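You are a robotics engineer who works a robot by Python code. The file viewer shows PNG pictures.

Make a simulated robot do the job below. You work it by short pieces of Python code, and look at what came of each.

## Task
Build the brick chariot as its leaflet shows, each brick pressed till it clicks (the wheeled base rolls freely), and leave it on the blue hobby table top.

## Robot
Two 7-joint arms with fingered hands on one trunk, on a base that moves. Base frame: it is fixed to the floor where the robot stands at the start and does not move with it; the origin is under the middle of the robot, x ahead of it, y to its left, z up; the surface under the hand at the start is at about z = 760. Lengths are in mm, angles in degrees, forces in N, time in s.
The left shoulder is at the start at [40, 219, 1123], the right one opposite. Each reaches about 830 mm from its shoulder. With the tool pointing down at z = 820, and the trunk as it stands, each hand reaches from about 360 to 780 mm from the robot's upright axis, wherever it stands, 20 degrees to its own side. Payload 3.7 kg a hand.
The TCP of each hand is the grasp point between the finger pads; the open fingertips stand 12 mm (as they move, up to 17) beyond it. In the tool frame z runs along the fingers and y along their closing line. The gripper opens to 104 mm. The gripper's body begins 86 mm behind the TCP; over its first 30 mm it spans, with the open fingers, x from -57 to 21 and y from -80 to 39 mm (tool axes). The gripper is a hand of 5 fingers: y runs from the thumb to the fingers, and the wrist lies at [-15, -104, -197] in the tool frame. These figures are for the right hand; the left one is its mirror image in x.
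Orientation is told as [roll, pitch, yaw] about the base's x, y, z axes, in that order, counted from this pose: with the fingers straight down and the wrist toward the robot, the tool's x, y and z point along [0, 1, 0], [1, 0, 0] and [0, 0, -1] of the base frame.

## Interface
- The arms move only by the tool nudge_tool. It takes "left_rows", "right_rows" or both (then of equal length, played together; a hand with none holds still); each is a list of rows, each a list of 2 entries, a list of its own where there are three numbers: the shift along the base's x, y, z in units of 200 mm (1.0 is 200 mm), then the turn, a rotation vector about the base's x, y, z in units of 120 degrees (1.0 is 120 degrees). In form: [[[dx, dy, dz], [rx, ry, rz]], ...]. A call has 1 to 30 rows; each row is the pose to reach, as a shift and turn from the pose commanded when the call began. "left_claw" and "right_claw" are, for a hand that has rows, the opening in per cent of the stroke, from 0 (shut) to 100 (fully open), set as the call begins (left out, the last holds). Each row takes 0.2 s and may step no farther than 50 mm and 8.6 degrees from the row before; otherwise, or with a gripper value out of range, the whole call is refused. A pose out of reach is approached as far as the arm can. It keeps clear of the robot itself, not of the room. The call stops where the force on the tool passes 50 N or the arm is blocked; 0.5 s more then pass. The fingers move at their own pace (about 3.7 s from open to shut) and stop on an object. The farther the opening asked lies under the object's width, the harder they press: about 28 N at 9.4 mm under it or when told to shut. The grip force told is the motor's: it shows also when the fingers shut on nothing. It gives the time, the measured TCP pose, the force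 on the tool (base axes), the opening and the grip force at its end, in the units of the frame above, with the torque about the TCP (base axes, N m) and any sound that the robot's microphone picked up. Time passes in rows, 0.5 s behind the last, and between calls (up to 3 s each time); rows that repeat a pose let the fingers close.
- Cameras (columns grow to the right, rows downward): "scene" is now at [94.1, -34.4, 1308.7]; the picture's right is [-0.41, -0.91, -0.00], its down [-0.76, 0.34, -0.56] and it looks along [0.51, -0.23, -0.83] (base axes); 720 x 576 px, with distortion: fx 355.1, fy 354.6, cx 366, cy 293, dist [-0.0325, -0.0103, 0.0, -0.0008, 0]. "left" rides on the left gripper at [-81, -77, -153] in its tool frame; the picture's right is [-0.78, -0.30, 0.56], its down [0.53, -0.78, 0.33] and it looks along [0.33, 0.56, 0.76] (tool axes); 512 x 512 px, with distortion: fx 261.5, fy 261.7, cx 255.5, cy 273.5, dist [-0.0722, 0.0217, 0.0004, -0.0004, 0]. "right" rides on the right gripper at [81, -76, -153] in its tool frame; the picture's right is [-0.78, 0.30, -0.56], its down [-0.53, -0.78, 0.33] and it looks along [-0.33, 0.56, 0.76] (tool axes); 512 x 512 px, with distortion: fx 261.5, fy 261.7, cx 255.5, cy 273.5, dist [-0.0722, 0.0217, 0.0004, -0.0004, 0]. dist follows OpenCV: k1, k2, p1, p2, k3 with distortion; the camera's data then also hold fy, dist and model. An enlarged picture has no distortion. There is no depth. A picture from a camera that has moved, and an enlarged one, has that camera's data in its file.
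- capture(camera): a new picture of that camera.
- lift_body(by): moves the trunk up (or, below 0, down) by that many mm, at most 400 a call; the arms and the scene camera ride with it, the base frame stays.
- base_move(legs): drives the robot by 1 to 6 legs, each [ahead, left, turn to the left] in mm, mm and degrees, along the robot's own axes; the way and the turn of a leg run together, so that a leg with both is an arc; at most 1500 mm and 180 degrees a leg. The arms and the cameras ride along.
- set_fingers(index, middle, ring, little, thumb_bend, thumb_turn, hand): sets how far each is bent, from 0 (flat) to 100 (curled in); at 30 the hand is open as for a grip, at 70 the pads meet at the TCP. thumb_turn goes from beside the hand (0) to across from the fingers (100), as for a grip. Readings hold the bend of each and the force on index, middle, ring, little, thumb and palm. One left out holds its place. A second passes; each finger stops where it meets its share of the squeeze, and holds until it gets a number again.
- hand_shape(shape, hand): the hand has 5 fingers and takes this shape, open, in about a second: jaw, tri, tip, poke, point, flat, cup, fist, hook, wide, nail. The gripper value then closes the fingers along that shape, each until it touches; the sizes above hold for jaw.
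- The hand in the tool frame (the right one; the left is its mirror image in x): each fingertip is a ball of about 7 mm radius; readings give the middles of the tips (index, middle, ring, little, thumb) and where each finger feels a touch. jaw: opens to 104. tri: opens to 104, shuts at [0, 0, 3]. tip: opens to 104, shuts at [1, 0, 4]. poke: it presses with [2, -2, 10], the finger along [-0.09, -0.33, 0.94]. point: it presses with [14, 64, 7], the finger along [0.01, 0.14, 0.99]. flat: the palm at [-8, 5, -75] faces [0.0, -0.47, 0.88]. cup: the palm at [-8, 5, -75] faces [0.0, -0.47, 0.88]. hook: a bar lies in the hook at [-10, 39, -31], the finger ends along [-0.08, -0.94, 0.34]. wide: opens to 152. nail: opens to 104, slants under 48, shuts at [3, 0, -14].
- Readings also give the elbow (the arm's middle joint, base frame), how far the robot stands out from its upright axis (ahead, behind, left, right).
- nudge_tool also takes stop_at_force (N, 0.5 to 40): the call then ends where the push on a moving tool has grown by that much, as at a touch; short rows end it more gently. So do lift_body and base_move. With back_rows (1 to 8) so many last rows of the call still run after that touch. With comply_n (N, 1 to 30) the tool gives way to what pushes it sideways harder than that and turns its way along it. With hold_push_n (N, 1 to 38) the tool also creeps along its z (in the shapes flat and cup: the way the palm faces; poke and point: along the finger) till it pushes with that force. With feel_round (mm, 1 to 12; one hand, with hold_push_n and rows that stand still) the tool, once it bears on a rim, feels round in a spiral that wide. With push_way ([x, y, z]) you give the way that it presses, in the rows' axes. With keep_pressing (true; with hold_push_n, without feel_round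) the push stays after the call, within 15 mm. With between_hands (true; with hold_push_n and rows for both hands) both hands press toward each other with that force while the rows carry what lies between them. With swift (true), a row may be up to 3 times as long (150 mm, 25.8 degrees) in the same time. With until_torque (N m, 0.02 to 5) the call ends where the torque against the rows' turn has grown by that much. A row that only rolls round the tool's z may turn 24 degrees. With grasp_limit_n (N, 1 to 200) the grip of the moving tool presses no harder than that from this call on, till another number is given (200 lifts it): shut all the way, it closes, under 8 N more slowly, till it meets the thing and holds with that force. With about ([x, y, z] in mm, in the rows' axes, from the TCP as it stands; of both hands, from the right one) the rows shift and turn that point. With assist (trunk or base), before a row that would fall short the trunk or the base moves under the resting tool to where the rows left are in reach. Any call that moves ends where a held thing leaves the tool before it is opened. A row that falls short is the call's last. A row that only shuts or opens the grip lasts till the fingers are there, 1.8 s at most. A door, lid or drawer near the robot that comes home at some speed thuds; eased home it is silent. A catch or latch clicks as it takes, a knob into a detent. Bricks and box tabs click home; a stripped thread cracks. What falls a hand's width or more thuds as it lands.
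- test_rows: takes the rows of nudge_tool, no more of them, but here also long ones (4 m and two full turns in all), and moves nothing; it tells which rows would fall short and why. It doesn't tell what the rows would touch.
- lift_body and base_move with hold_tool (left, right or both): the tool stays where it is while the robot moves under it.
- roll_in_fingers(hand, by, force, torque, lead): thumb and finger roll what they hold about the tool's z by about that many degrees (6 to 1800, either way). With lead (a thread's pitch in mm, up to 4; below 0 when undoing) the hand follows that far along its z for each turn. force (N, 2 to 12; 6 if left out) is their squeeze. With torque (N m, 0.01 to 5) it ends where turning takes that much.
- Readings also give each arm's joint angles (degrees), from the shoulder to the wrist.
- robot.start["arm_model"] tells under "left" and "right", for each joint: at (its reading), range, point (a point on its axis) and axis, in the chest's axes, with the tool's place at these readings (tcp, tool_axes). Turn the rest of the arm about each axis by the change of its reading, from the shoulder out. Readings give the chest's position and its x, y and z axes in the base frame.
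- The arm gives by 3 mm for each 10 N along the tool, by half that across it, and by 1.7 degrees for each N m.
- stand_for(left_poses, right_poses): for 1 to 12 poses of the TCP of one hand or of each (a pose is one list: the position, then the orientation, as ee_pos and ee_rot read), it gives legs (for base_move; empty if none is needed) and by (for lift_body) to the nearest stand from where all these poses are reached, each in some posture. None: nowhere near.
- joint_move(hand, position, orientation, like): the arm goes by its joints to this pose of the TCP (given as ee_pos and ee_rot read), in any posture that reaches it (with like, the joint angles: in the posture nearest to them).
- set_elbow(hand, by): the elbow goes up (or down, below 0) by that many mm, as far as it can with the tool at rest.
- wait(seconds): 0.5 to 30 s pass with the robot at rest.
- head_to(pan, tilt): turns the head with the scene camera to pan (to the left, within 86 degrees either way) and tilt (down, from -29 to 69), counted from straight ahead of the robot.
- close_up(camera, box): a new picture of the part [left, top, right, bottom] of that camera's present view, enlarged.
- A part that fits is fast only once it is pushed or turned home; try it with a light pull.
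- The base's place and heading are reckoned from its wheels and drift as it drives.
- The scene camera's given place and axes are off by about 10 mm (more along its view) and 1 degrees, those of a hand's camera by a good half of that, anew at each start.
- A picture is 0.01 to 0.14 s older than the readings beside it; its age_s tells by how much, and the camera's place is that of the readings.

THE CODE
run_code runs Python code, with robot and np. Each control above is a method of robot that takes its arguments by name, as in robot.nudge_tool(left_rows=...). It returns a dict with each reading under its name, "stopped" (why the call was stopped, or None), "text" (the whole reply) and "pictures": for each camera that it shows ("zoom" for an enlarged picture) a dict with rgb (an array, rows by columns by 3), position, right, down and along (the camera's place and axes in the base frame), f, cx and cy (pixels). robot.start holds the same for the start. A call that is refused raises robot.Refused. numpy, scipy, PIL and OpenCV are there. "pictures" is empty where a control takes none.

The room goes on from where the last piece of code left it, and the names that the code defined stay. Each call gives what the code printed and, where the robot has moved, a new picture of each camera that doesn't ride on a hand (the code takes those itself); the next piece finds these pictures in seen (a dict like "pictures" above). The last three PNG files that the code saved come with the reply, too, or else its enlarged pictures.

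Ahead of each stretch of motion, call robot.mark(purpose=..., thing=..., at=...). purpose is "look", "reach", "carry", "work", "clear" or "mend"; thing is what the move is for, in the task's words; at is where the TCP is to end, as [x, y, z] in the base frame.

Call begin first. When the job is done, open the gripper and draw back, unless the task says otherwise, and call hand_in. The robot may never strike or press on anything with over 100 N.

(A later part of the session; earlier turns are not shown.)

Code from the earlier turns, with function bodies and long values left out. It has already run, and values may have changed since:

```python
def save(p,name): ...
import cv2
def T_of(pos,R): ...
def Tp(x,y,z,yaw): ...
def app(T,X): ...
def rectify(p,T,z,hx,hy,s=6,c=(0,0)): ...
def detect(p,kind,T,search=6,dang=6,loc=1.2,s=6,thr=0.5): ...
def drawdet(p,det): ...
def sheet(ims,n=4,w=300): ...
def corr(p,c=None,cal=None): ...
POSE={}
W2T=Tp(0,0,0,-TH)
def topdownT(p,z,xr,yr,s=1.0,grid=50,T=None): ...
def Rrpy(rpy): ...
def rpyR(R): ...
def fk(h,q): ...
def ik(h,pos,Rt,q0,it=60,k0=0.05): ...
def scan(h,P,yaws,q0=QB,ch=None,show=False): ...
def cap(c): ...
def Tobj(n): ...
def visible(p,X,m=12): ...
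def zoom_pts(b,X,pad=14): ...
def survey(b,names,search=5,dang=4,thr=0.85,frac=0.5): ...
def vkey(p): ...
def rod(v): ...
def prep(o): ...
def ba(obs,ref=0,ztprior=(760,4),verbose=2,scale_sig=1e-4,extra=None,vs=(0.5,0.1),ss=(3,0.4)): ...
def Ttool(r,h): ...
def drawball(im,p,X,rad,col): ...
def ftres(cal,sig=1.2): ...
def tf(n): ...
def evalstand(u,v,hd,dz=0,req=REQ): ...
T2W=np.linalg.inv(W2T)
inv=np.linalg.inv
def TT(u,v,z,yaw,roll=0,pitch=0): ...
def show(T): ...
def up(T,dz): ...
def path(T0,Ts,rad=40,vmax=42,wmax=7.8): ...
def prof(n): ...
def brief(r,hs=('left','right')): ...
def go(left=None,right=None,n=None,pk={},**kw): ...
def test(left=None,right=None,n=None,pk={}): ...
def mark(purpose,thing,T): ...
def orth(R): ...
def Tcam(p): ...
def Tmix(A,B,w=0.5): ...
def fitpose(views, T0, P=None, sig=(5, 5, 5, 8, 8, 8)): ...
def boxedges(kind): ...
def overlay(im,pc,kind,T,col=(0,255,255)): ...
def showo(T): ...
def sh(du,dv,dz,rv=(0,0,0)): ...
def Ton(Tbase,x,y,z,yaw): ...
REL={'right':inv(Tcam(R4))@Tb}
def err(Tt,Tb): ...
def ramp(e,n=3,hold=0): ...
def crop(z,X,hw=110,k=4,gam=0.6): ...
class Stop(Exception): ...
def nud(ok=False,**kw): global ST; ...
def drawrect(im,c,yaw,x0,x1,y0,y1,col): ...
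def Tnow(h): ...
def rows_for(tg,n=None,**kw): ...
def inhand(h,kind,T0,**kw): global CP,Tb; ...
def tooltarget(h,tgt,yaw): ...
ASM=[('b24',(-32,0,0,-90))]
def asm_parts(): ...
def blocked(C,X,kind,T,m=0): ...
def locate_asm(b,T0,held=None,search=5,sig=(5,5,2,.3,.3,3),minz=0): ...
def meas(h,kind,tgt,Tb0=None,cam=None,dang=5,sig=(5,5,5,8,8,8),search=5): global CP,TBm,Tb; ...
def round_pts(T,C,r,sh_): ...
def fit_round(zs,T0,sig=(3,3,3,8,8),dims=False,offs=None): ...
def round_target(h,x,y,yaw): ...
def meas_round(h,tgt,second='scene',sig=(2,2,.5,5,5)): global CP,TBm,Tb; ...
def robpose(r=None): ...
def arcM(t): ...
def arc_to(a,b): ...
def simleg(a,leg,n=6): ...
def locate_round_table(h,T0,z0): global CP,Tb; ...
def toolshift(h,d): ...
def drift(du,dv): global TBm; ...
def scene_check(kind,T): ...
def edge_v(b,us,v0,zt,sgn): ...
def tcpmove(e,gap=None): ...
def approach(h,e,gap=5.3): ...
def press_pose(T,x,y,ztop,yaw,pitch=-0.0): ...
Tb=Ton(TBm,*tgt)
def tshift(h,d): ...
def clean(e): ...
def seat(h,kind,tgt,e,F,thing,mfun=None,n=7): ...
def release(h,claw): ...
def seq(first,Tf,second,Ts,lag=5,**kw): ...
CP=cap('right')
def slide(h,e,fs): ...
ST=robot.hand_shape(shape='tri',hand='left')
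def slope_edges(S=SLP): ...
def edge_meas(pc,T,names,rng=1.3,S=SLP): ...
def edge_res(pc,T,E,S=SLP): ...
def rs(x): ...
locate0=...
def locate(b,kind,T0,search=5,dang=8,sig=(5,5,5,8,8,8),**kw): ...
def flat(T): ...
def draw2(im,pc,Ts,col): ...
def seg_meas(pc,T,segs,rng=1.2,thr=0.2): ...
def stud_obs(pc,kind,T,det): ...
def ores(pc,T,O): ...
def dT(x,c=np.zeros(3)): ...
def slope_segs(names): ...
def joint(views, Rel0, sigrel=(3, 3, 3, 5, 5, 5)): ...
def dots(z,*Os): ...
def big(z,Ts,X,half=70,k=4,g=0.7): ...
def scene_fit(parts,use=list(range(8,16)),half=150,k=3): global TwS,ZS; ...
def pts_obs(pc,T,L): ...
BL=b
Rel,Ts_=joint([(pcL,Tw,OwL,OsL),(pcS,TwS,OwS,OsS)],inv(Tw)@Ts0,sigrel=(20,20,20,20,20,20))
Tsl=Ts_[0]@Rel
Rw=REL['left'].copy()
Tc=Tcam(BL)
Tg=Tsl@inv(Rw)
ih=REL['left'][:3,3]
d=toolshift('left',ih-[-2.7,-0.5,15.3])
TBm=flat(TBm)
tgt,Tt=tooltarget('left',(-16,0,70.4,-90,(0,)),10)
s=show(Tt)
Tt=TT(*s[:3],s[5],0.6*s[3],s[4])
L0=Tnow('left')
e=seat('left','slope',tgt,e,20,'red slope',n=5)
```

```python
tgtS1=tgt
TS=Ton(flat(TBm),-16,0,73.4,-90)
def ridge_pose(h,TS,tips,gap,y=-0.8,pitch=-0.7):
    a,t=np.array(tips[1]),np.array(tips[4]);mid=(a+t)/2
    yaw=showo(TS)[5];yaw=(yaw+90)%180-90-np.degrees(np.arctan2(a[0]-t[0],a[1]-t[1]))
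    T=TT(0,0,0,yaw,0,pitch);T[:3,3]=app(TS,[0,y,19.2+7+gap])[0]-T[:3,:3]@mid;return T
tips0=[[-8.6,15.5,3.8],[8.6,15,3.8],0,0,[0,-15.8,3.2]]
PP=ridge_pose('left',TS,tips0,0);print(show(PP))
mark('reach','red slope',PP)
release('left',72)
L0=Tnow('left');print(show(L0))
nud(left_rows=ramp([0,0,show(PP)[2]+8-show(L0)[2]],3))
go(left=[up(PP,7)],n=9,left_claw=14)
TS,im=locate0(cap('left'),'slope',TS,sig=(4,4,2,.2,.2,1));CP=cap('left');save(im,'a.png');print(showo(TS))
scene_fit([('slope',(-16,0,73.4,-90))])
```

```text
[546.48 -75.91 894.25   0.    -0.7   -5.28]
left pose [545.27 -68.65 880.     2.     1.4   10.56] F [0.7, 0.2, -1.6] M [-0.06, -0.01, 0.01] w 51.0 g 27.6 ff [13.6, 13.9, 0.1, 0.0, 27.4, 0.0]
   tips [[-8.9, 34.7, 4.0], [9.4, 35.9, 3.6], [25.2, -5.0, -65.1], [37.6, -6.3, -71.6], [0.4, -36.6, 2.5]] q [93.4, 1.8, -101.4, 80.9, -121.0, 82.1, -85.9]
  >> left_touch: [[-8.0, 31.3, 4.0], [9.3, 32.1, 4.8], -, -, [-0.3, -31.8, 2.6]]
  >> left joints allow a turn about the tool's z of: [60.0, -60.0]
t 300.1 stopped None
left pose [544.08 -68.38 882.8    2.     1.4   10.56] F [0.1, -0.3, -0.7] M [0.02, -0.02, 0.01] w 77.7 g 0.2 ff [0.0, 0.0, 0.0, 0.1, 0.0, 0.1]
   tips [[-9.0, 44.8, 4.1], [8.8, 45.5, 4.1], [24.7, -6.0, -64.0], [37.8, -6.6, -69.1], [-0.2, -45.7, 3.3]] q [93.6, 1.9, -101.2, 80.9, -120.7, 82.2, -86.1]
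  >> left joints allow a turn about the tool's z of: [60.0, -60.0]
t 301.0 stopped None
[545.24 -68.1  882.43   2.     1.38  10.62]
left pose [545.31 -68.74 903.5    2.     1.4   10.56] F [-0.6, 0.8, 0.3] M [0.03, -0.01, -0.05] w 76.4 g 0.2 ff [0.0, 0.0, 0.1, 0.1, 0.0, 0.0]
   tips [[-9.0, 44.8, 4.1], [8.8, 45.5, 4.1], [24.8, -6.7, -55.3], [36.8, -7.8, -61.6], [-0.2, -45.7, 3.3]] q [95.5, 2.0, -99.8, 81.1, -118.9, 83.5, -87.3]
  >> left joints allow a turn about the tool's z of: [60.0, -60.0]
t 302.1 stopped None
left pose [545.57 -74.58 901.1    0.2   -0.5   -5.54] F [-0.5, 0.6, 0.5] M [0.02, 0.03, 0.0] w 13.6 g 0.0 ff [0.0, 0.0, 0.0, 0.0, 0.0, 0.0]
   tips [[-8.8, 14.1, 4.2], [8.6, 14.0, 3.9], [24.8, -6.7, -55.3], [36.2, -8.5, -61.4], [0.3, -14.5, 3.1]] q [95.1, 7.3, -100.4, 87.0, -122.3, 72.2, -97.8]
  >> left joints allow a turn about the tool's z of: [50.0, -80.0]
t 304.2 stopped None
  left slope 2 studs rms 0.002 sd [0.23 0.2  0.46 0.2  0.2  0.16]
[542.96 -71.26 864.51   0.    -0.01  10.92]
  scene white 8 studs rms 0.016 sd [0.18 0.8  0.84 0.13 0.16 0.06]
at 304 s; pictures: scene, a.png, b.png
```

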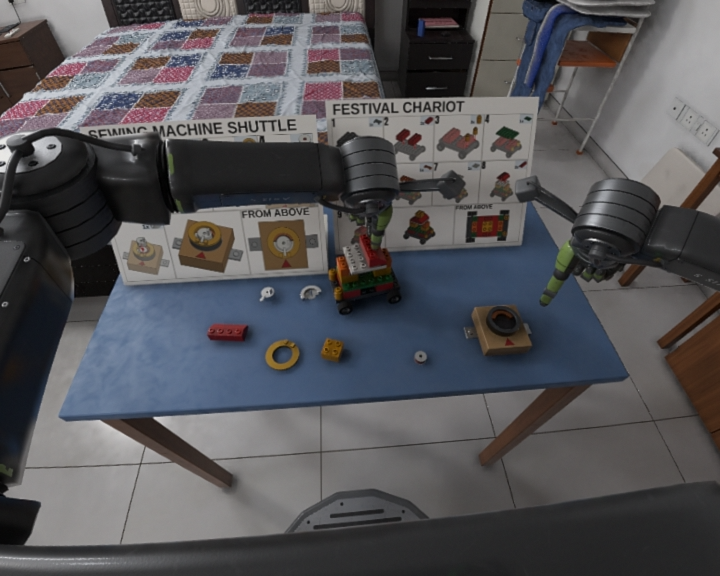

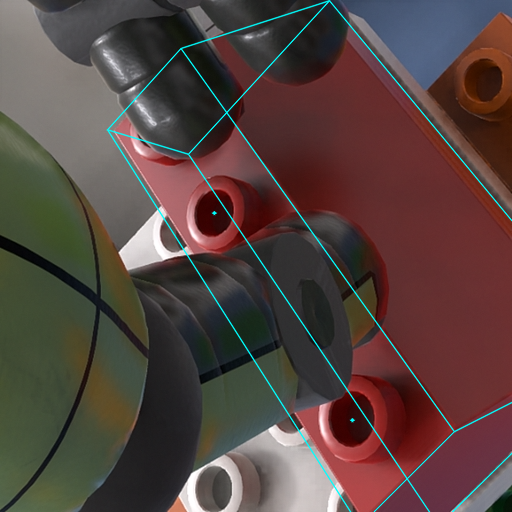

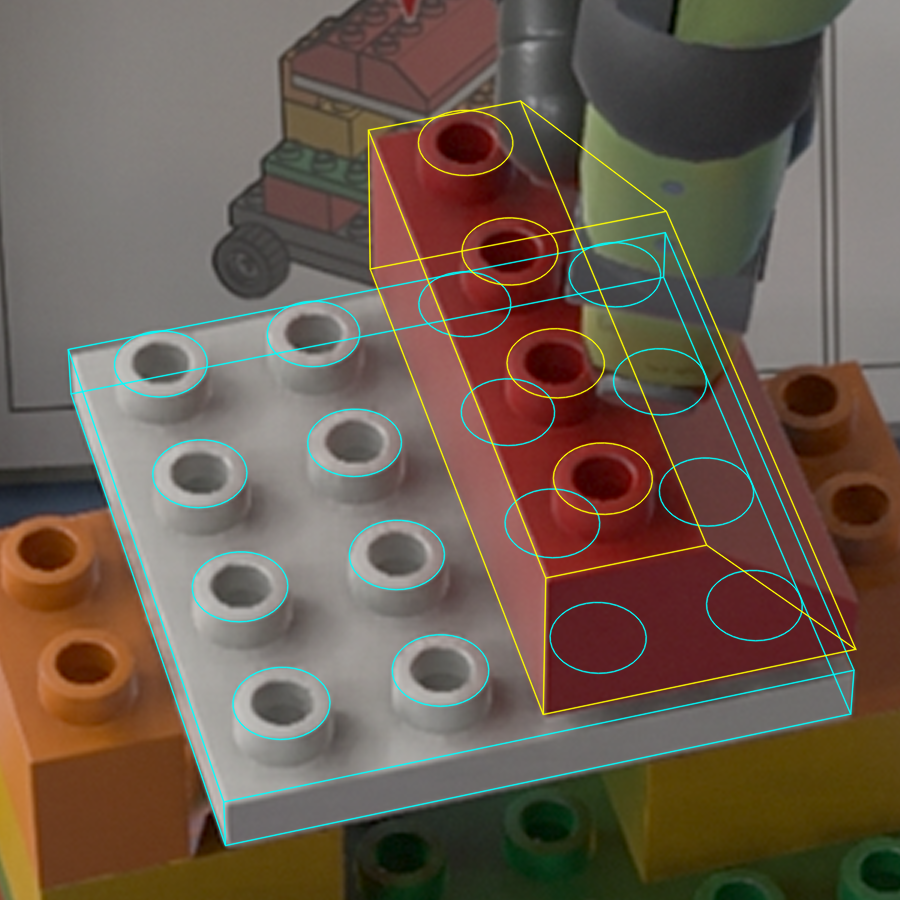

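```python
def tips_on(h,TS):
    q=app(inv(TS)@Tcam(CP),np.array(ST[h+'_fingertips'])[[0,1,4]]);print('index, middle, thumb in slope frame\n',q);return q
TBm,_=locate_asm(CP,flat(TBm),('slope',TS));print(showo(TBm));TS2=Ton(TBm,-16,0,73.4,-90);print(showo(TS2))
tips_on('left',TS);tips_on('left',TS2)
PP=ridge_pose('left',TS,ST['left_fingertips'],0.3,y=-1.0);d=err(PP,Tcam(CP));print(d)
mark('work','red slope',up(PP,-4))
nud(left_rows=ramp(np.r_[d[:3],0,0,d[5]],2))
CP=cap('left');TS,im=locate0(CP,'slope',TS,sig=(4,4,1,.2,.2,1));save(im,'a.png');tips_on('left',TS)
TBm,_=locate_asm(CP,flat(TBm),('slope',TS));tips_on('left',Ton(TBm,-16,0,73.4,-90))
scene_fit([])
```

```text
left asm 12 of 16 rms 0.052 sd [0.03 0.03 0.08 0.04 0.04 0.03]
[540.23 -55.66 759.38  -0.03  -0.01 101.2 ]
[543.3  -71.27 864.48  -0.03  -0.01  11.2 ]
index, middle, thumb in slope frame
 [[ 13.8  -17.35  30.44]
 [ 18.62  -0.63  30.75]
 [-11.07  -0.52  31.22]]
index, middle, thumb in slope frame
 [[ 13.37 -17.36  30.46]
 [ 18.28  -0.66  30.79]
 [-11.41  -0.41  31.25]]
[-3.61 -1.13 -4.48 -0.06 -0.02  0.21]
left pose [542.44 -76.43 896.6   -0.    -0.6   -5.44] F [0.9, -1.1, 1.7] M [0.02, 0.03, -0.01] w 14.2 g 0.1 ff [0.0, 0.1, 0.0, 0.0, 1.8, 0.1]
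   tips [[-8.8, 14.1, 4.2], [8.6, 14.0, 3.9], [24.8, -6.7, -55.3], [36.2, -8.5, -61.4], [0.3, -14.5, 3.1]] q [94.8, 7.2, -100.6, 87.7, -122.8, 72.4, -96.7]
  >> left_touch: [-, -, -, -, [0.7, -17.3, 11.6]]
  >> left joints allow a turn about the tool's z of: [50.0, -80.0]
t 305.0 stopped None
  left slope 1 studs rms 0.0 sd [0.64 0.46 0.98 0.2  0.2  1.  ]
index, middle, thumb in slope frame
 [[  8.06 -19.19  28.15]
 [ 12.91  -2.48  28.48]
 [-16.78  -2.33  28.96]]
  left asm 14 of 19 rms 0.077 sd [0.04 0.04 0.1  0.04 0.04 0.03]
index, middle, thumb in slope frame
 [[  8.68 -18.56  26.72]
 [ 13.57  -1.86  27.04]
 [-16.12  -1.63  27.5 ]]
  scene white 8 studs rms 0.014 sd [0.19 0.78 0.83 0.13 0.16 0.06]
at 305 s; pictures: scene, a.png, b.png
```

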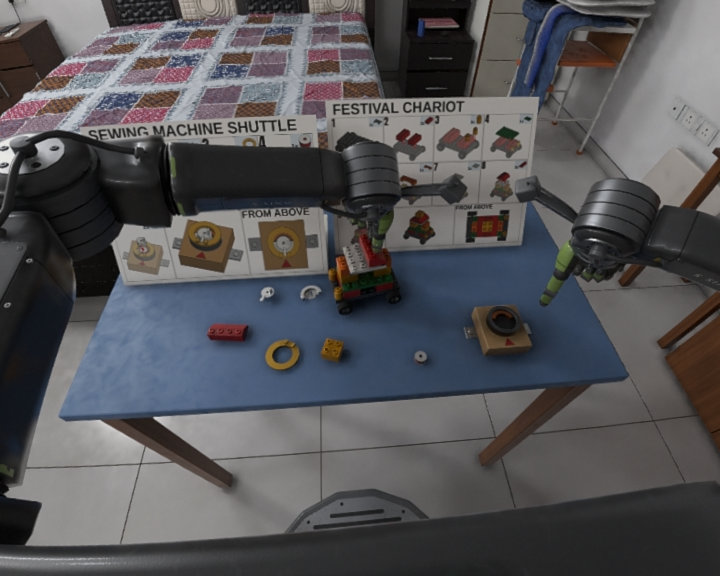

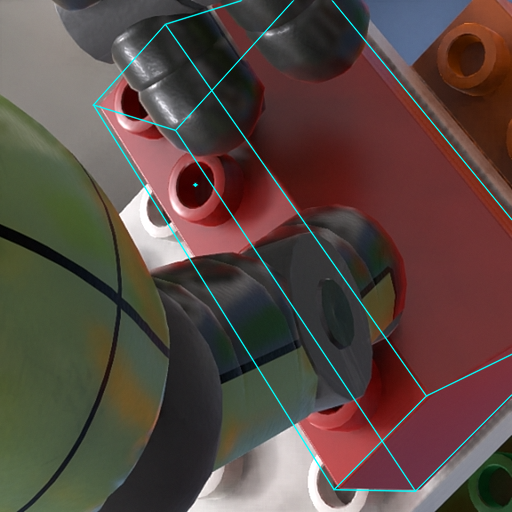

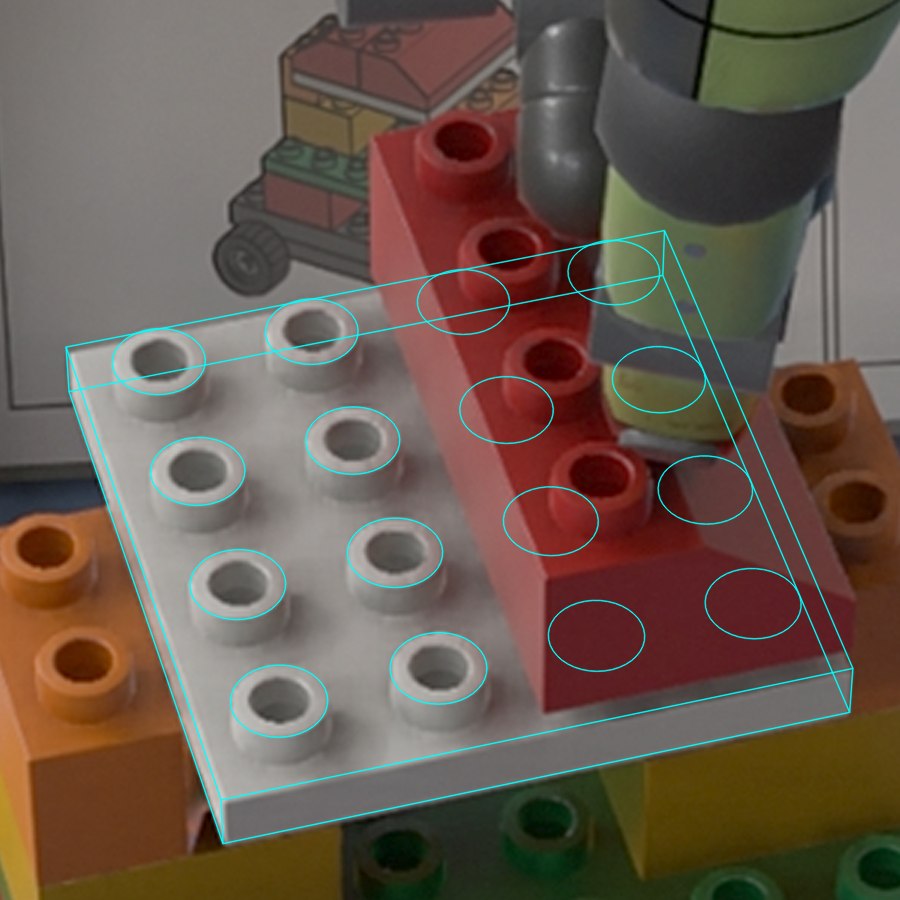

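```python
ax=np.array([-0.194,0.981,0])
nud(left_rows=[sh(0.2,0.5,0.4,rv=1.8*ax),sh(0.6,1.4,0.1,rv=2.8*ax)])
CP=cap('left');TBm,_=locate_asm(CP,flat(TBm),('slope',TS));TS=Ton(TBm,-16,0,73.4,-90);q=tips_on('left',TS)
assert -1.9<q[1,1]<1.0
nud(left_rows=[sh(-0.3,0.1,-0.3)]*7,hold_push_n=38,push_way=[0,0,-1])
CP=cap('left');TBm,_=locate_asm(CP,flat(TBm),('slope',TS),search=7);TS=Ton(TBm,-16,0,70.4,-90);q=tips_on('left',TS);print(showo(TBm))
scene_fit([('slope',tgtS1)])
```

```text
left pose [542.75 -75.1  896.5   -0.9    1.7   -5.44] F [-0.5, 0.3, 1.6] M [-0.03, -0.05, 0.01] w 14.2 g 0.1 ff [0.0, 0.9, 0.0, 0.1, 0.0, 0.0]
   tips [[-8.8, 14.1, 4.2], [8.6, 14.0, 3.9], [24.8, -6.7, -55.3], [36.2, -8.5, -61.4], [0.3, -14.5, 3.1]] q [94.5, 7.6, -99.7, 86.3, -120.0, 71.9, -99.1]
  >> left_touch: [-, [12.4, 11.4, 12.5], -, -, -]
  >> left joints allow a turn about the tool's z of: [50.0, -80.0]
t 305.8 stopped None
  left asm 8 of 14 rms 0.069 sd [0.04 0.04 0.12 0.05 0.04 0.04]
index, middle, thumb in slope frame
 [[  9.27 -18.37  26.53]
 [ 14.17  -1.67  26.58]
 [-15.47  -1.44  28.36]]
left pose [543.28 -78.46 893.1   -1.     0.8   -5.54] F [0.2, 0.1, 38.3] M [0.32, 0.16, -0.07] w 17.0 g 6.5 ff [0.1, 15.3, 0.0, 0.1, 22.8, 0.0]
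   tips [[-8.8, 14.1, 4.2], [8.8, 12.5, 3.2], [24.8, -6.7, -55.3], [36.2, -8.5, -61.4], [0.9, -16.3, 3.0]] q [93.7, 7.0, -100.1, 85.2, -121.2, 70.8, -98.9]
  >> left_mean force: [-1.47, 0.07, 29.85]
  >> left_touch: [-, [13.2, 11.5, 10.7], -, -, [1.2, -18.8, 11.4]]
  >> right_mean force: [0.12, 0.1, -0.15]
  >> left joints allow a turn about the tool's z of: [50.0, -80.0]
  >> heard: click
t 308.0 stopped None
  left asm 14 of 19 rms 0.088 sd [0.04 0.04 0.1  0.05 0.04 0.03]
index, middle, thumb in slope frame
 [[ 10.03 -18.69  25.79]
 [ 13.57  -1.36  26.47]
 [-16.28  -0.65  27.29]]
[541.02 -56.9  760.03   0.16  -0.03 101.  ]
none found
Traceback (most recent call last):
  File "code163", line 7, in <module>
    scene_fit([('slope',tgtS1)])
    ~~~~~~~~~^^^^^^^^^^^^^^^^^^^
  File "code151", line 8, in scene_fit
    save(big(ZS,[('white',TwS,(0,255,255))]+[(kd,TwS@Tp(t[0],t[1],t[2]-64,t[3]),(255,255,0)) for kd,t in parts],app(TwS,[0,0,14]),half,k),'b.png')
                                                 ~~~^~~~~~~~~~~~~~~~~~~~~~~~~~~
ValueError: matmul: Input operand 0 does not have enough dimensions (has 0, gufunc core with signature (n?,k),(k,m?)->(n?,m?) requires 1)
at 309 s; pictures: scene, 969_zoom.png, 972_zoom.png, 974_zoom.png
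```

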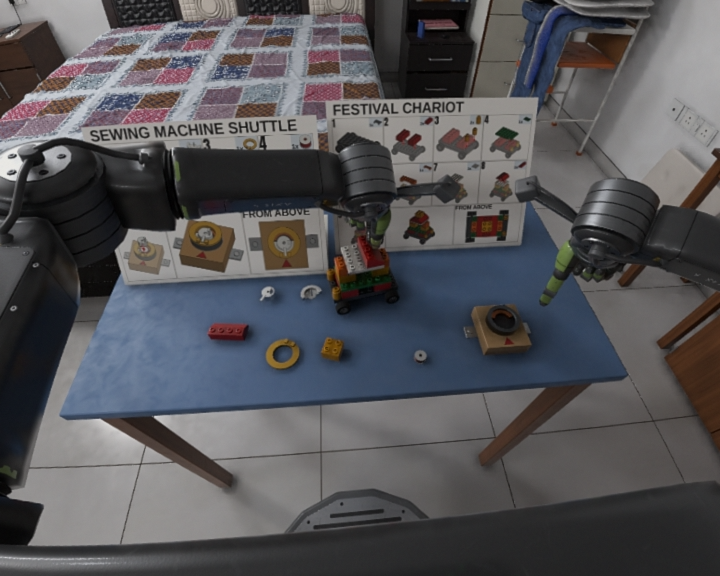

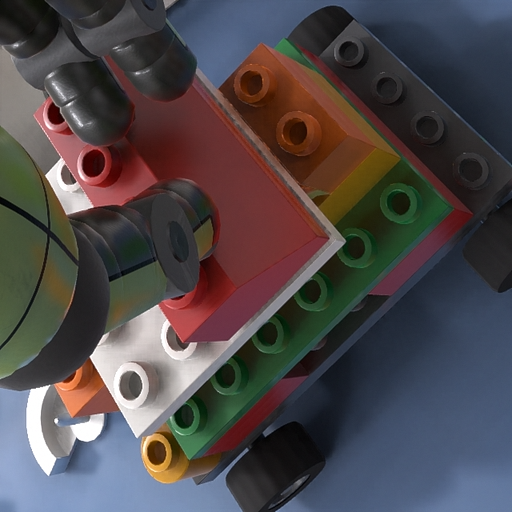

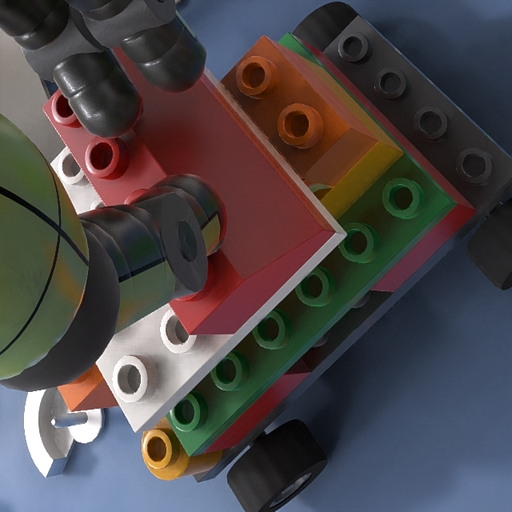

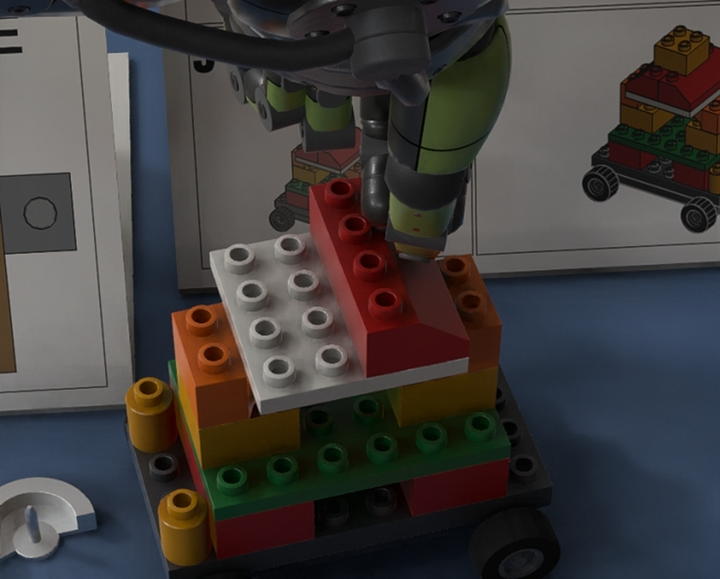

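```python
ASM.append(('slope',tgtS1))
def pl(T): return [float(x) for x in np.r_[T[:3,3],rpyR(T[:3,:3])]]
q=tf('sl1');GR=TT(q[0]-2,q[1],775,q[2]-180)
qy=tf('yB');GY=TT(qy[0],qy[1],780,qy[2]-90)
ps=[GR,up(GR,60),TT(538,-43,878,11),TT(538,-37,895,27),TT(538,-37,870,27),GY,TT(541,-56,900,11)]
for P in (ps[:2],ps):
    print(robot.stand_for(right_poses=[pl(T) for T in P])['text'])
for dv in (0,100,130,160,190):
    f=lambda T:T2W@T_of([0,-dv,0],np.eye(3))@W2T@T
    print('--',dv);test(right=[f(TT(430,0,940,-80)),f(up(GR,100)),f(GR)])
```

```text
legs: [[150.0, 150.0, 0.0]]
by: 0.0
legs: [[75.0, 300.0, 0.0]]
by: 100.0
-- 0
18 rows
right hand would fall short: row 6, 7, 8, 9, 10, 11, 12, 13, 14, 15, 16, 17, 18 (row 6: the arm would meet the other arm; short by 13.0 mm and 1.0 degrees; no clear posture reaches the last pose from here; it does with the base 141.0 mm ahead and 141.0 to the left; with assist the robot looks for a place from which the rows are in reach)
right fingertips at the last pose, as now bent (base frame): [[486.0, -37.0, 771.0], [470.0, -29.0, 771.0], [484.0, 28.0, 831.0], [474.0, 35.0, 837.0], [527.0, 53.0, 772.0]]
-- 100
16 rows
right hand would fall short: row 6, 7, 8, 9, 10, 11, 12, 13, 14, 15, 16 (row 6: the arm would meet the other arm; short by 15.0 mm and 2.0 degrees; no clear posture reaches the last pose from here; it does with the base 71.0 mm ahead and 71.0 to the left; it does with the tool turned by [13.0, -7.0, 0.0] degrees about the base axes; with assist the robot looks for a place from which the rows are in reach)
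right fingertips at the last pose, as now bent (base frame): [[447.0, -130.0, 771.0], [432.0, -121.0, 771.0], [445.0, -64.0, 831.0], [435.0, -57.0, 837.0], [488.0, -39.0, 772.0]]
-- 130
15 rows
right hand would fall short: row 6, 7, 8, 9, 10, 11, 12, 13, 14, 15 (row 6: the arm would meet the other arm; short by 22.0 mm and 3.0 degrees; no clear posture reaches the last pose from here; it does with the base 100.0 mm ahead and 0.0 to the left; it does with the tool turned by [13.0, -7.0, 0.0] degrees about the base axes; with assist the robot looks for a place from which the rows are in reach)
right fingertips at the last pose, as now bent (base frame): [[436.0, -158.0, 771.0], [420.0, -149.0, 771.0], [434.0, -92.0, 831.0], [424.0, -85.0, 837.0], [477.0, -67.0, 772.0]]
-- 160
15 rows
right hand would fall short: row 6, 7, 8, 9, 10, 11, 12, 13, 14, 15 (row 6: the arm would meet the other arm; short by 15.0 mm and 2.0 degrees; another posture of the arm reaches the last pose; with assist the robot looks for a place from which the rows are in reach)
right fingertips at the last pose, as now bent (base frame): [[424.0, -185.0, 771.0], [409.0, -176.0, 771.0], [422.0, -120.0, 831.0], [412.0, -113.0, 837.0], [465.0, -95.0, 772.0]]
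-- 190
14 rows
right hand would fall short: row 6, 7, 8, 9, 10, 11, 12, 13, 14 (row 6: the arm would meet the other arm; short by 25.0 mm and 3.0 degrees; the last pose is in reach with the trunk moved by 50.0 mm; with assist the robot looks for a place from which the rows are in reach)
right fingertips at the last pose, as now bent (base frame): [[413.0, -213.0, 771.0], [397.0, -204.0, 771.0], [411.0, -147.0, 831.0], [401.0, -141.0, 837.0], [454.0, -122.0, 772.0]]
at 309 s; pictures: scene
```

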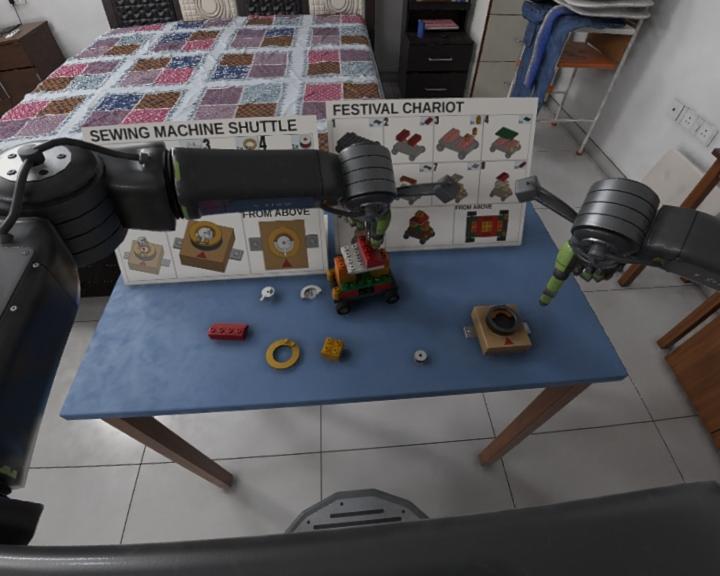

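```python
L0=Tnow('left');s=show(L0)
PKL=TT(400,380,950,40)
mark('clear','red slope',up(PKL,-25))
go(left=[up(L0,30),up(L0,72),PKL],pk=dict(rad=18,vmax=38),left_claw=80)
for dv,du in ((190,0),(220,0),(250,0),(220,30)):
    f=lambda T:T2W@T_of([-du,-dv,0],np.eye(3))@W2T@T
    print('--',dv,du);test(right=[f(up(GR,100)),f(GR)])
    test(right=[f(TT(538,-43,900,11)),f(TT(538,-43,878,11)),f(TT(538,-37,895,27)),f(TT(538,-37,870,27)),f(GY)])
print(robpose())
```

```text
left pose [396.97 381.07 932.7    0.3    1.    40.26] F [0.3, -0.2, 0.8] M [-0.03, 0.03, 0.03] w 84.1 g 0.1 ff [0.1, 0.0, 0.1, 0.0, 0.1, 0.1]
   tips [[-9.5, 47.7, 3.8], [8.7, 48.6, 4.5], [24.8, -6.7, -55.3], [36.2, -8.5, -61.4], [-0.5, -49.6, 2.6]] q [102.4, 84.9, -100.1, 131.3, -123.6, 88.7, -93.8]
  >> left joints allow a turn about the tool's z of: [50.0, -290.0]
t 313.2 stopped None
-- 190 0
14 rows
every row is in reach
right fingertips at the last pose, as now bent (base frame): [[413.0, -213.0, 771.0], [397.0, -204.0, 771.0], [411.0, -148.0, 831.0], [401.0, -141.0, 837.0], [454.0, -123.0, 772.0]]
19 rows
every row is in reach
right fingertips at the last pose, as now bent (base frame): [[350.0, -347.0, 776.0], [338.0, -361.0, 776.0], [285.0, -335.0, 836.0], [276.0, -343.0, 842.0], [270.0, -288.0, 777.0]]
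-- 220 0
13 rows
every row is in reach
right fingertips at the last pose, as now bent (base frame): [[401.0, -241.0, 771.0], [386.0, -232.0, 771.0], [399.0, -175.0, 831.0], [389.0, -168.0, 837.0], [442.0, -150.0, 772.0]]
19 rows
every row is in reach
right fingertips at the last pose, as now bent (base frame): [[338.0, -375.0, 776.0], [326.0, -388.0, 776.0], [274.0, -363.0, 836.0], [265.0, -371.0, 842.0], [259.0, -315.0, 777.0]]
-- 250 0
12 rows
every row is in reach
right fingertips at the last pose, as now bent (base frame): [[390.0, -269.0, 771.0], [374.0, -260.0, 771.0], [388.0, -203.0, 831.0], [378.0, -196.0, 837.0], [431.0, -178.0, 772.0]]
19 rows
every row is in reach
right fingertips at the last pose, as now bent (base frame): [[327.0, -403.0, 776.0], [315.0, -416.0, 776.0], [262.0, -390.0, 836.0], [253.0, -399.0, 842.0], [247.0, -343.0, 777.0]]
-- 220 30
13 rows
every row is in reach
right fingertips at the last pose, as now bent (base frame): [[374.0, -229.0, 771.0], [358.0, -221.0, 771.0], [372.0, -164.0, 831.0], [362.0, -157.0, 837.0], [415.0, -139.0, 772.0]]
19 rows
every row is in reach
right fingertips at the last pose, as now bent (base frame): [[311.0, -363.0, 776.0], [299.0, -377.0, 776.0], [246.0, -351.0, 836.0], [237.0, -360.0, 842.0], [231.0, -304.0, 777.0]]
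[  8.09 -10.61   0.3 ]
at 313 s; pictures: scene
```

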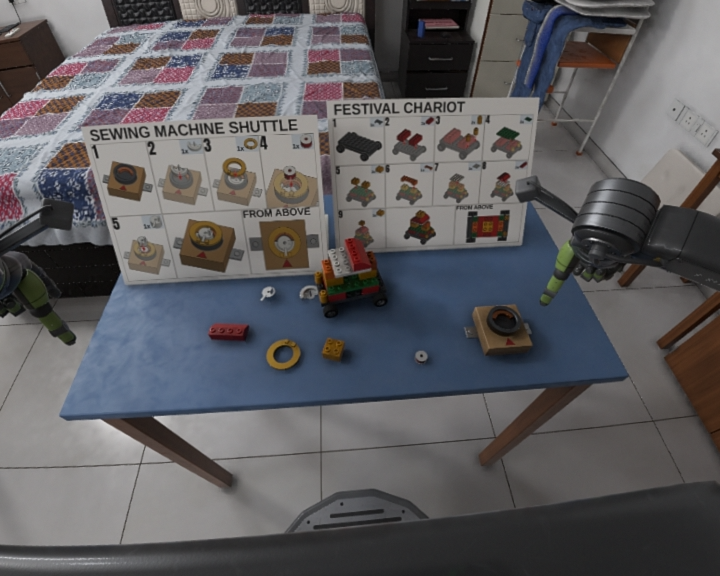

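```python
b=cap('scene')
T0=flat(TBm)@Tp(30,0,0,0)
TBm,im=locate_asm(b,T0,search=7);print(showo(TBm));TBm=flat(TBm)
z=robot.close_up(camera='scene',box=[275,230,395,326])['pictures']['zoom']
save(im,'a.png');save(cv2.resize((255*(z['rgb']/255.)**0.65).astype(np.uint8),None,fx=1.7,fy=1.7,interpolation=cv2.INTER_CUBIC),'b.png')
print({k:tf(k).round(1) for k in POSE})
```

```text
scene asm 25 of 28 rms 0.047 sd [0.03 0.13 0.15 0.03 0.02 0.03]
[535.07 -25.64 761.05  -0.03   0.1  101.1 ]
{'base': array([ 559.9, -387.9,   86.8]), 'redR': array([601.2, -71.1,  83.9]), 'redL': array([532.1, 388.8,  86.1]), 'green': array([ 553.4, -177. ,   65.4]), 'white': array([451.1, 397.6, 101.2]), 'arch': array([444.3, -92.2,  97.6]), 'yA': array([540.4, 296.9,  39.4]), 'yB': array([406.9,  10.5,  70.6]), 'yC': array([ 404.6, -410.4,   71.7]), 'sl1': array([461.9, 200.4,  83.1]), 'sl2': array([373. , 410. ,  95.2]), 'rd1': array([407.4, 275.5,  22.6])}
at 313 s; pictures: a.png, b.png
```

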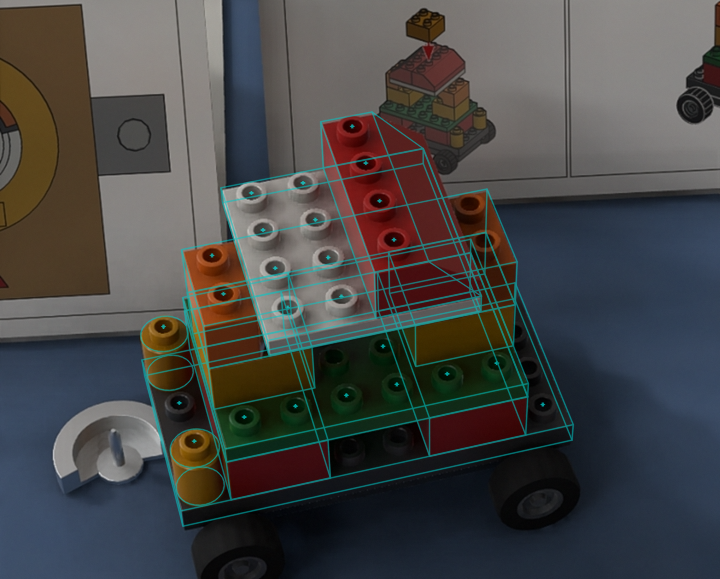

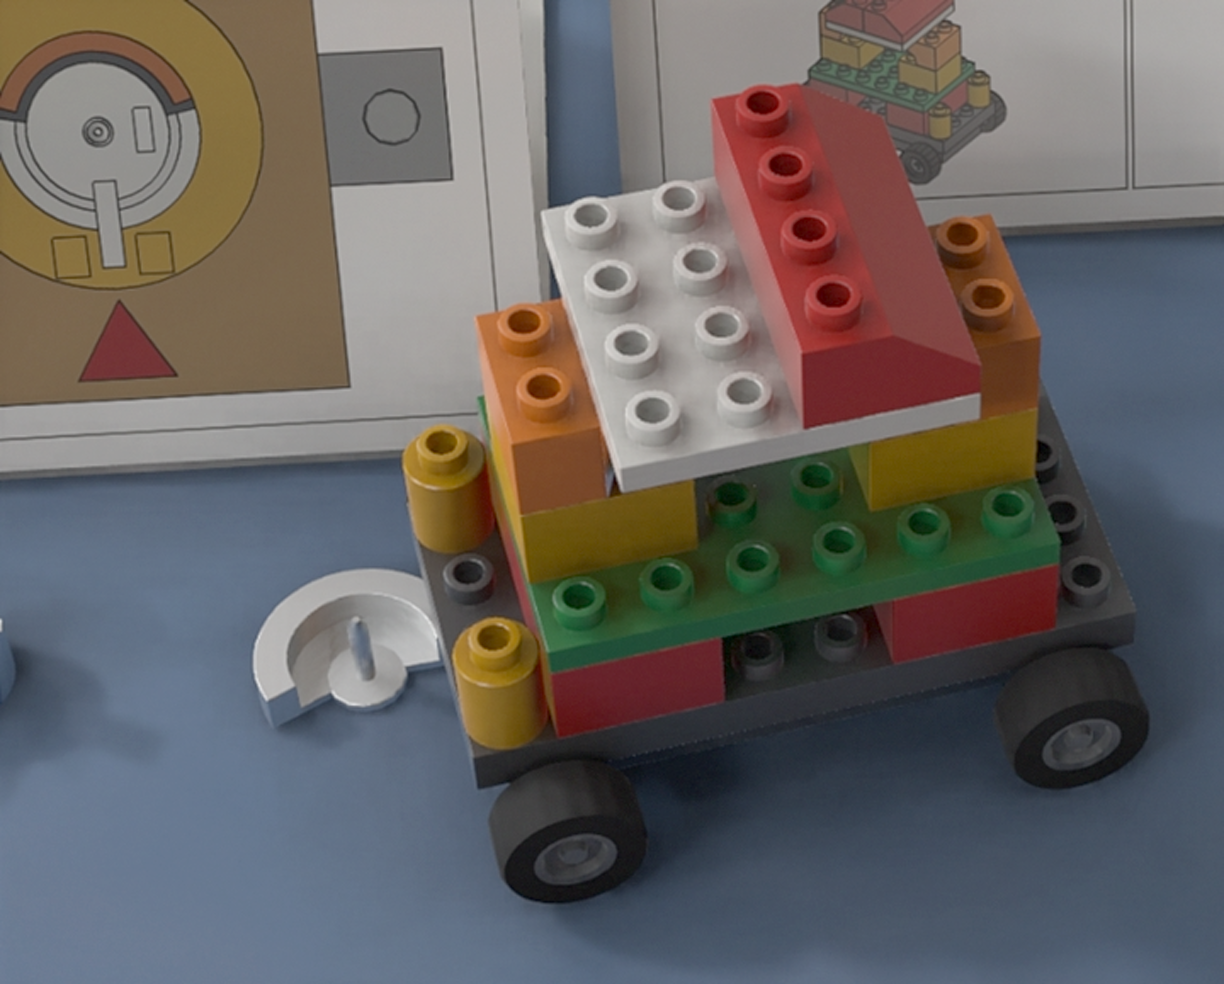

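```python
B0=cap('scene');ZH0=z
Ty0,_=locate(B0,'b22',Tobj('yB'),sig=(5,5,.3,.3,.3,5));Ts0_,_=locate(B0,'slope',Tobj('sl1'),sig=(5,5,.3,.3,.3,5))
mark('reach','red slope',GR)
p=robpose();leg=arc_to(p,[p[0],p[1]+210,p[2]]);print(leg)
ST=robot.base_move(legs=[leg]);brief(ST,['right']);print(robpose())
b=cap('scene')
Ty1,i1=locate(b,'b22',Ty0,sig=(8,8,.3,.3,.3,5),search=7,pad=24);Ts1_,i2=locate(b,'slope',Ts0_,sig=(8,8,.3,.3,.3,5),search=7,pad=24)
TB1,i3=locate_asm(b,TBm,search=7)
for a_,b_ in((Ty0,Ty1),(Ts0_,Ts1_),(TBm,TB1)):
    if b_ is not None: print(showo(b_),showo(b_)-showo(a_))
save(np.hstack([i1,i2,i3])[::1],'a.png')
```

```text
scene b22 4 studs rms 0.011 sd [0.07 0.16 0.29 0.24 0.25 0.15]
  scene slope 4 studs rms 0.009 sd [0.14 0.18 0.3  0.3  0.16 0.12]
[1.1, 210.0, 0.0]
right pose [ 430.87 -148.55  891.4     0.1     1.8   -50.04] F [-0.1, 1.1, 0.4] M [-0.01, 0.02, 0.01] w 83.9 g 0.0 ff [0.0, 0.0, 0.1, 0.0, 0.0, 0.0]
   tips [[8.6, 49.1, 3.8], [-8.5, 49.2, 4.3], [-25.2, -7.7, -56.2], [-36.7, -8.3, -61.4], [-0.3, -50.5, 3.5]] q [74.1, 71.1, -77.5, 125.7, -130.0, 98.8, -78.6]
t 315.4 stopped None
[  8.71 202.65   0.42]
  scene b22 4 studs rms 0.01 sd [0.05 0.19 0.29 0.23 0.24 0.15]
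  scene slope 4 studs rms 0.002 sd [0.04 0.19 0.28 0.3  0.28 0.21]
  scene asm 23 of 25 rms 0.032 sd [0.09 0.12 0.15 0.03 0.03 0.03]
[407.31  13.18 760.48   0.02  -0.24  70.78] [ 0.49  1.74  0.01 -0.01 -0.12  0.07]
[461.9  203.18 760.43  -0.13   0.02  83.11] [0.16 1.89 0.   0.   0.   0.09]
[535.41 -23.63 761.26  -0.1    0.09 101.11] [ 0.34  2.01  0.21 -0.1   0.09  0.01]
at 315 s; pictures: scene
```

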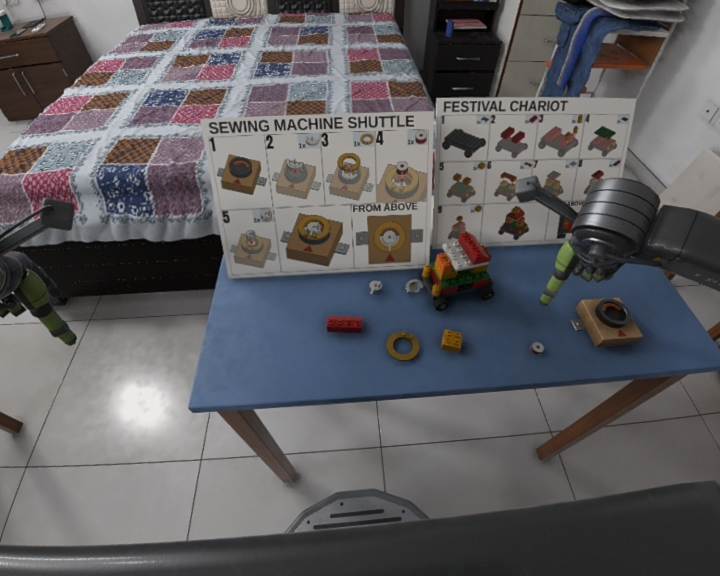

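```python
TBm=flat(TB1);TY=Ty1;TS1=Ts1_
q=showo(TS1);GR=TT(q[0]-2,q[1],775.5,q[5]-180)
W=[TT(405,-20,912,-72),up(GR,100),up(GR,32)]
test(right=W,pk=dict(rad=45,vmax=38))
go(right=W,pk=dict(rad=45,vmax=38),right_claw=76)
CP=cap('right');Tb,im=locate0(CP,'slope',TS1,sig=(5,5,2,.2,.2,3));REL['right']=inv(Tcam(CP))@Tb;print(showo(Tb),show(Tcam(CP)),REL['right'][:3,3])
save(im,'a.png');save(CP['rgb'],'b.png')
```

```text
14 rows
every row is in reach
right fingertips at the last pose, as now bent (base frame): [[486.0, -36.0, 803.0], [470.0, -27.0, 803.0], [484.0, 29.0, 863.0], [474.0, 36.0, 869.0], [527.0, 54.0, 804.0]]
right pose [461.01 203.99 807.5   -0.2    0.1  -96.94] F [-0.4, -0.1, 0.3] M [-0.01, -0.04, 0.0] w 77.9 g 0.0 ff [0.0, 0.0, 0.0, 0.1, 0.0, 0.0]
   tips [[9.5, 46.9, 4.1], [-8.1, 46.6, 4.2], [-25.2, -7.3, -55.4], [-35.3, -7.9, -62.3], [-0.9, -48.5, 3.2]] q [82.8, -6.3, -102.7, 66.2, -97.7, 112.6, -9.7]
  >> right joints allow a turn about the tool's z of: [190.0, -160.0]
t 319.1 stopped None
  right slope 4 studs rms 0.005 sd [0.14 0.19 0.35 0.2  0.2  0.14]
[462.67 201.67 758.75  -0.12   0.01  83.25] [461.08 202.66 805.59  -0.27  -0.01 -96.86] [ 1.91  0.79 46.83]
at 319 s; pictures: scene, a.png, b.png
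```

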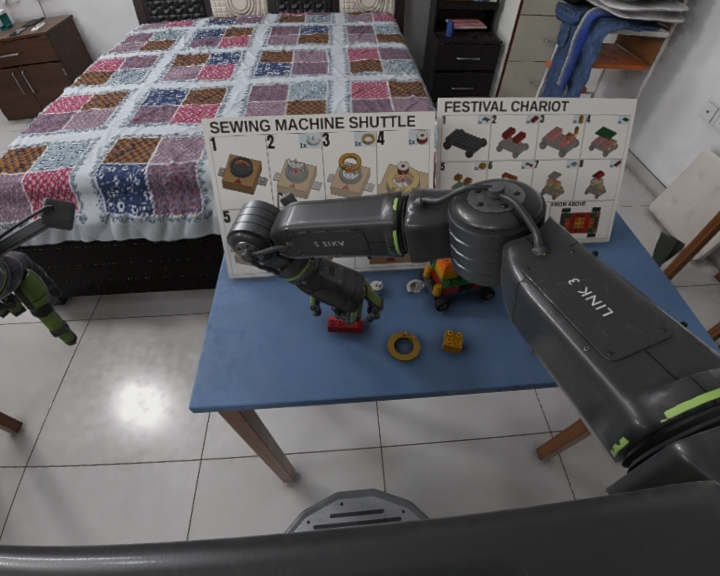

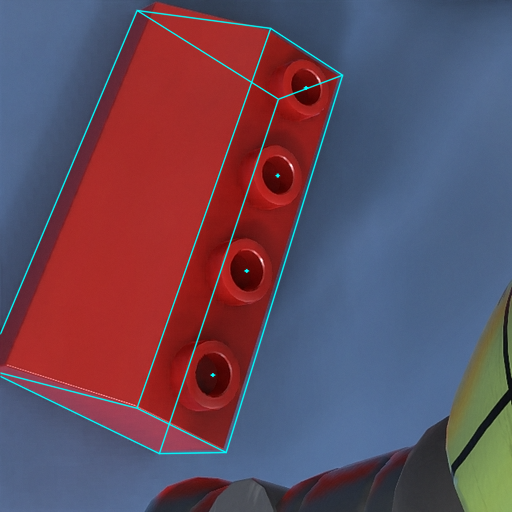

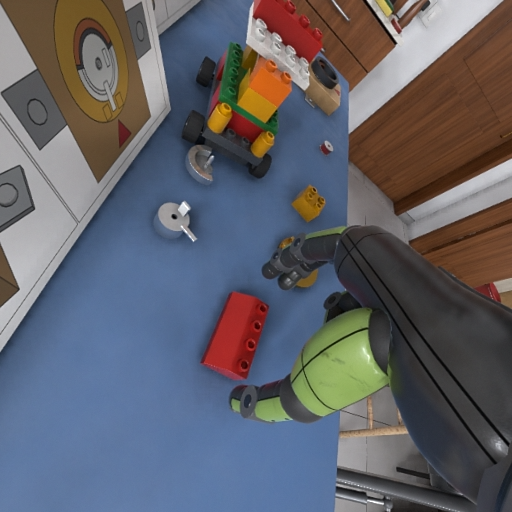

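```python
d=toolshift('right',REL['right'][:3,3]-[2.6,-0.3,15.6]);print(d)
nud(right_rows=ramp(d,4))
CP=cap('right');Tb,im=locate0(CP,'slope',Tb,sig=(5,5,2,.2,.2,3));ih=app(inv(Tcam(CP)),Tb[:3,3])[0];print(ih)
assert np.abs(ih-[2.6,-0.3,15]).max()<3
nud(right_rows=[sh(*(0.8*toolshift('right',ih-[2.6,-0.5,15])))]*5,right_claw=0,grasp_limit_n=200)
CP=cap('right');Tb,im=locate0(CP,'slope',flat(Tb),sig=(4,4,3,.15,.15,3));REL['right']=inv(Tcam(CP))@Tb;print(showo(Tb),REL['right'][:3,3])
z=zoom_pts(CP,app(Tb,[[x,y,zz] for x in(-32,32) for y in(-16,16) for zz in(0,22)]),pad=3);pc=corr(z)
E=edge_meas(pc,Tb,['ridge','liptop','lipbot','backtop'],rng=1.3)
for x in E: print(x[0],round(x[1],2),round(x[5],2),round(float(x[6]),2))
im=z['rgb'].copy()
for x in E: cv2.circle(im,tuple(np.round(x[2]).astype(int).tolist()),2,(0,255,0),-1)
save(im,'a.png')
```

```text
[ -0.96  -0.98 -31.23]
right pose [459.61 202.43 775.2   -0.2    0.   -96.94] F [-0.1, 0.0, -0.1] M [-0.01, -0.01, 0.01] w 77.9 g 0.0 ff [0.0, 0.0, 0.0, 0.0, 0.0, 0.0]
   tips [[9.5, 46.9, 4.1], [-8.1, 46.6, 4.2], [-25.2, -7.3, -55.4], [-35.3, -7.9, -62.3], [-0.9, -48.5, 3.2]] q [77.7, -6.5, -101.5, 64.0, -103.2, 112.0, -10.6]
  >> right joints allow a turn about the tool's z of: [190.0, -160.0]
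t 320.3 stopped None
  right slope 4 studs rms 0.017 sd [0.15 0.21 0.31 0.2  0.19 0.16]
[ 2.8  -1.46 16.21]
right pose [460.63 203.62 774.2   -0.2    0.1  -96.94] F [0.5, -0.1, 0.0] M [-0.01, -0.02, 0.04] w 55.2 g 27.7 ff [12.1, 12.3, 0.1, 0.1, 24.2, 0.1]
   tips [[7.8, 36.8, 4.1], [-9.0, 37.2, 3.7], [-24.0, -6.7, -58.3], [-36.5, -7.6, -63.9], [-0.2, -34.7, 3.0]] q [77.6, -6.7, -101.6, 63.4, -103.3, 111.8, -10.8]
  >> left_mean force: [-0.35, -0.11, -0.26]
  >> right_mean force: [0.05, -0.19, -0.14]
  >> right_touch: [[8.1, 32.7, 3.9], [-8.9, 32.7, 4.1], -, -, [0.0, -30.6, 3.2]]
  >> right joints allow a turn about the tool's z of: [190.0, -160.0]
t 321.8 stopped None
  right slope 4 studs rms 0.025 sd [0.15 0.2  0.28 0.15 0.15 0.14]
[461.63 201.53 759.86  -0.01   0.    82.78] [ 2.07  0.52 13.95]
ridge 0.12 -0.04 0.51
ridge 0.38 -0.06 0.84
ridge 0.63 -0.08 0.84
ridge 0.88 -0.04 1.12
liptop 0.12 0.2 0.82
liptop 0.38 0.21 0.82
liptop 0.63 0.21 0.82
liptop 0.88 0.25 0.79
lipbot 0.12 0.19 1.2
lipbot 0.38 0.17 1.23
lipbot 0.63 0.18 1.25
lipbot 0.88 0.18 1.26
backtop 0.12 0.21 2.05
backtop 0.38 0.22 2.26
backtop 0.63 0.23 2.59
backtop 0.88 0.23 2.87
at 322 s; pictures: scene, a.png
```

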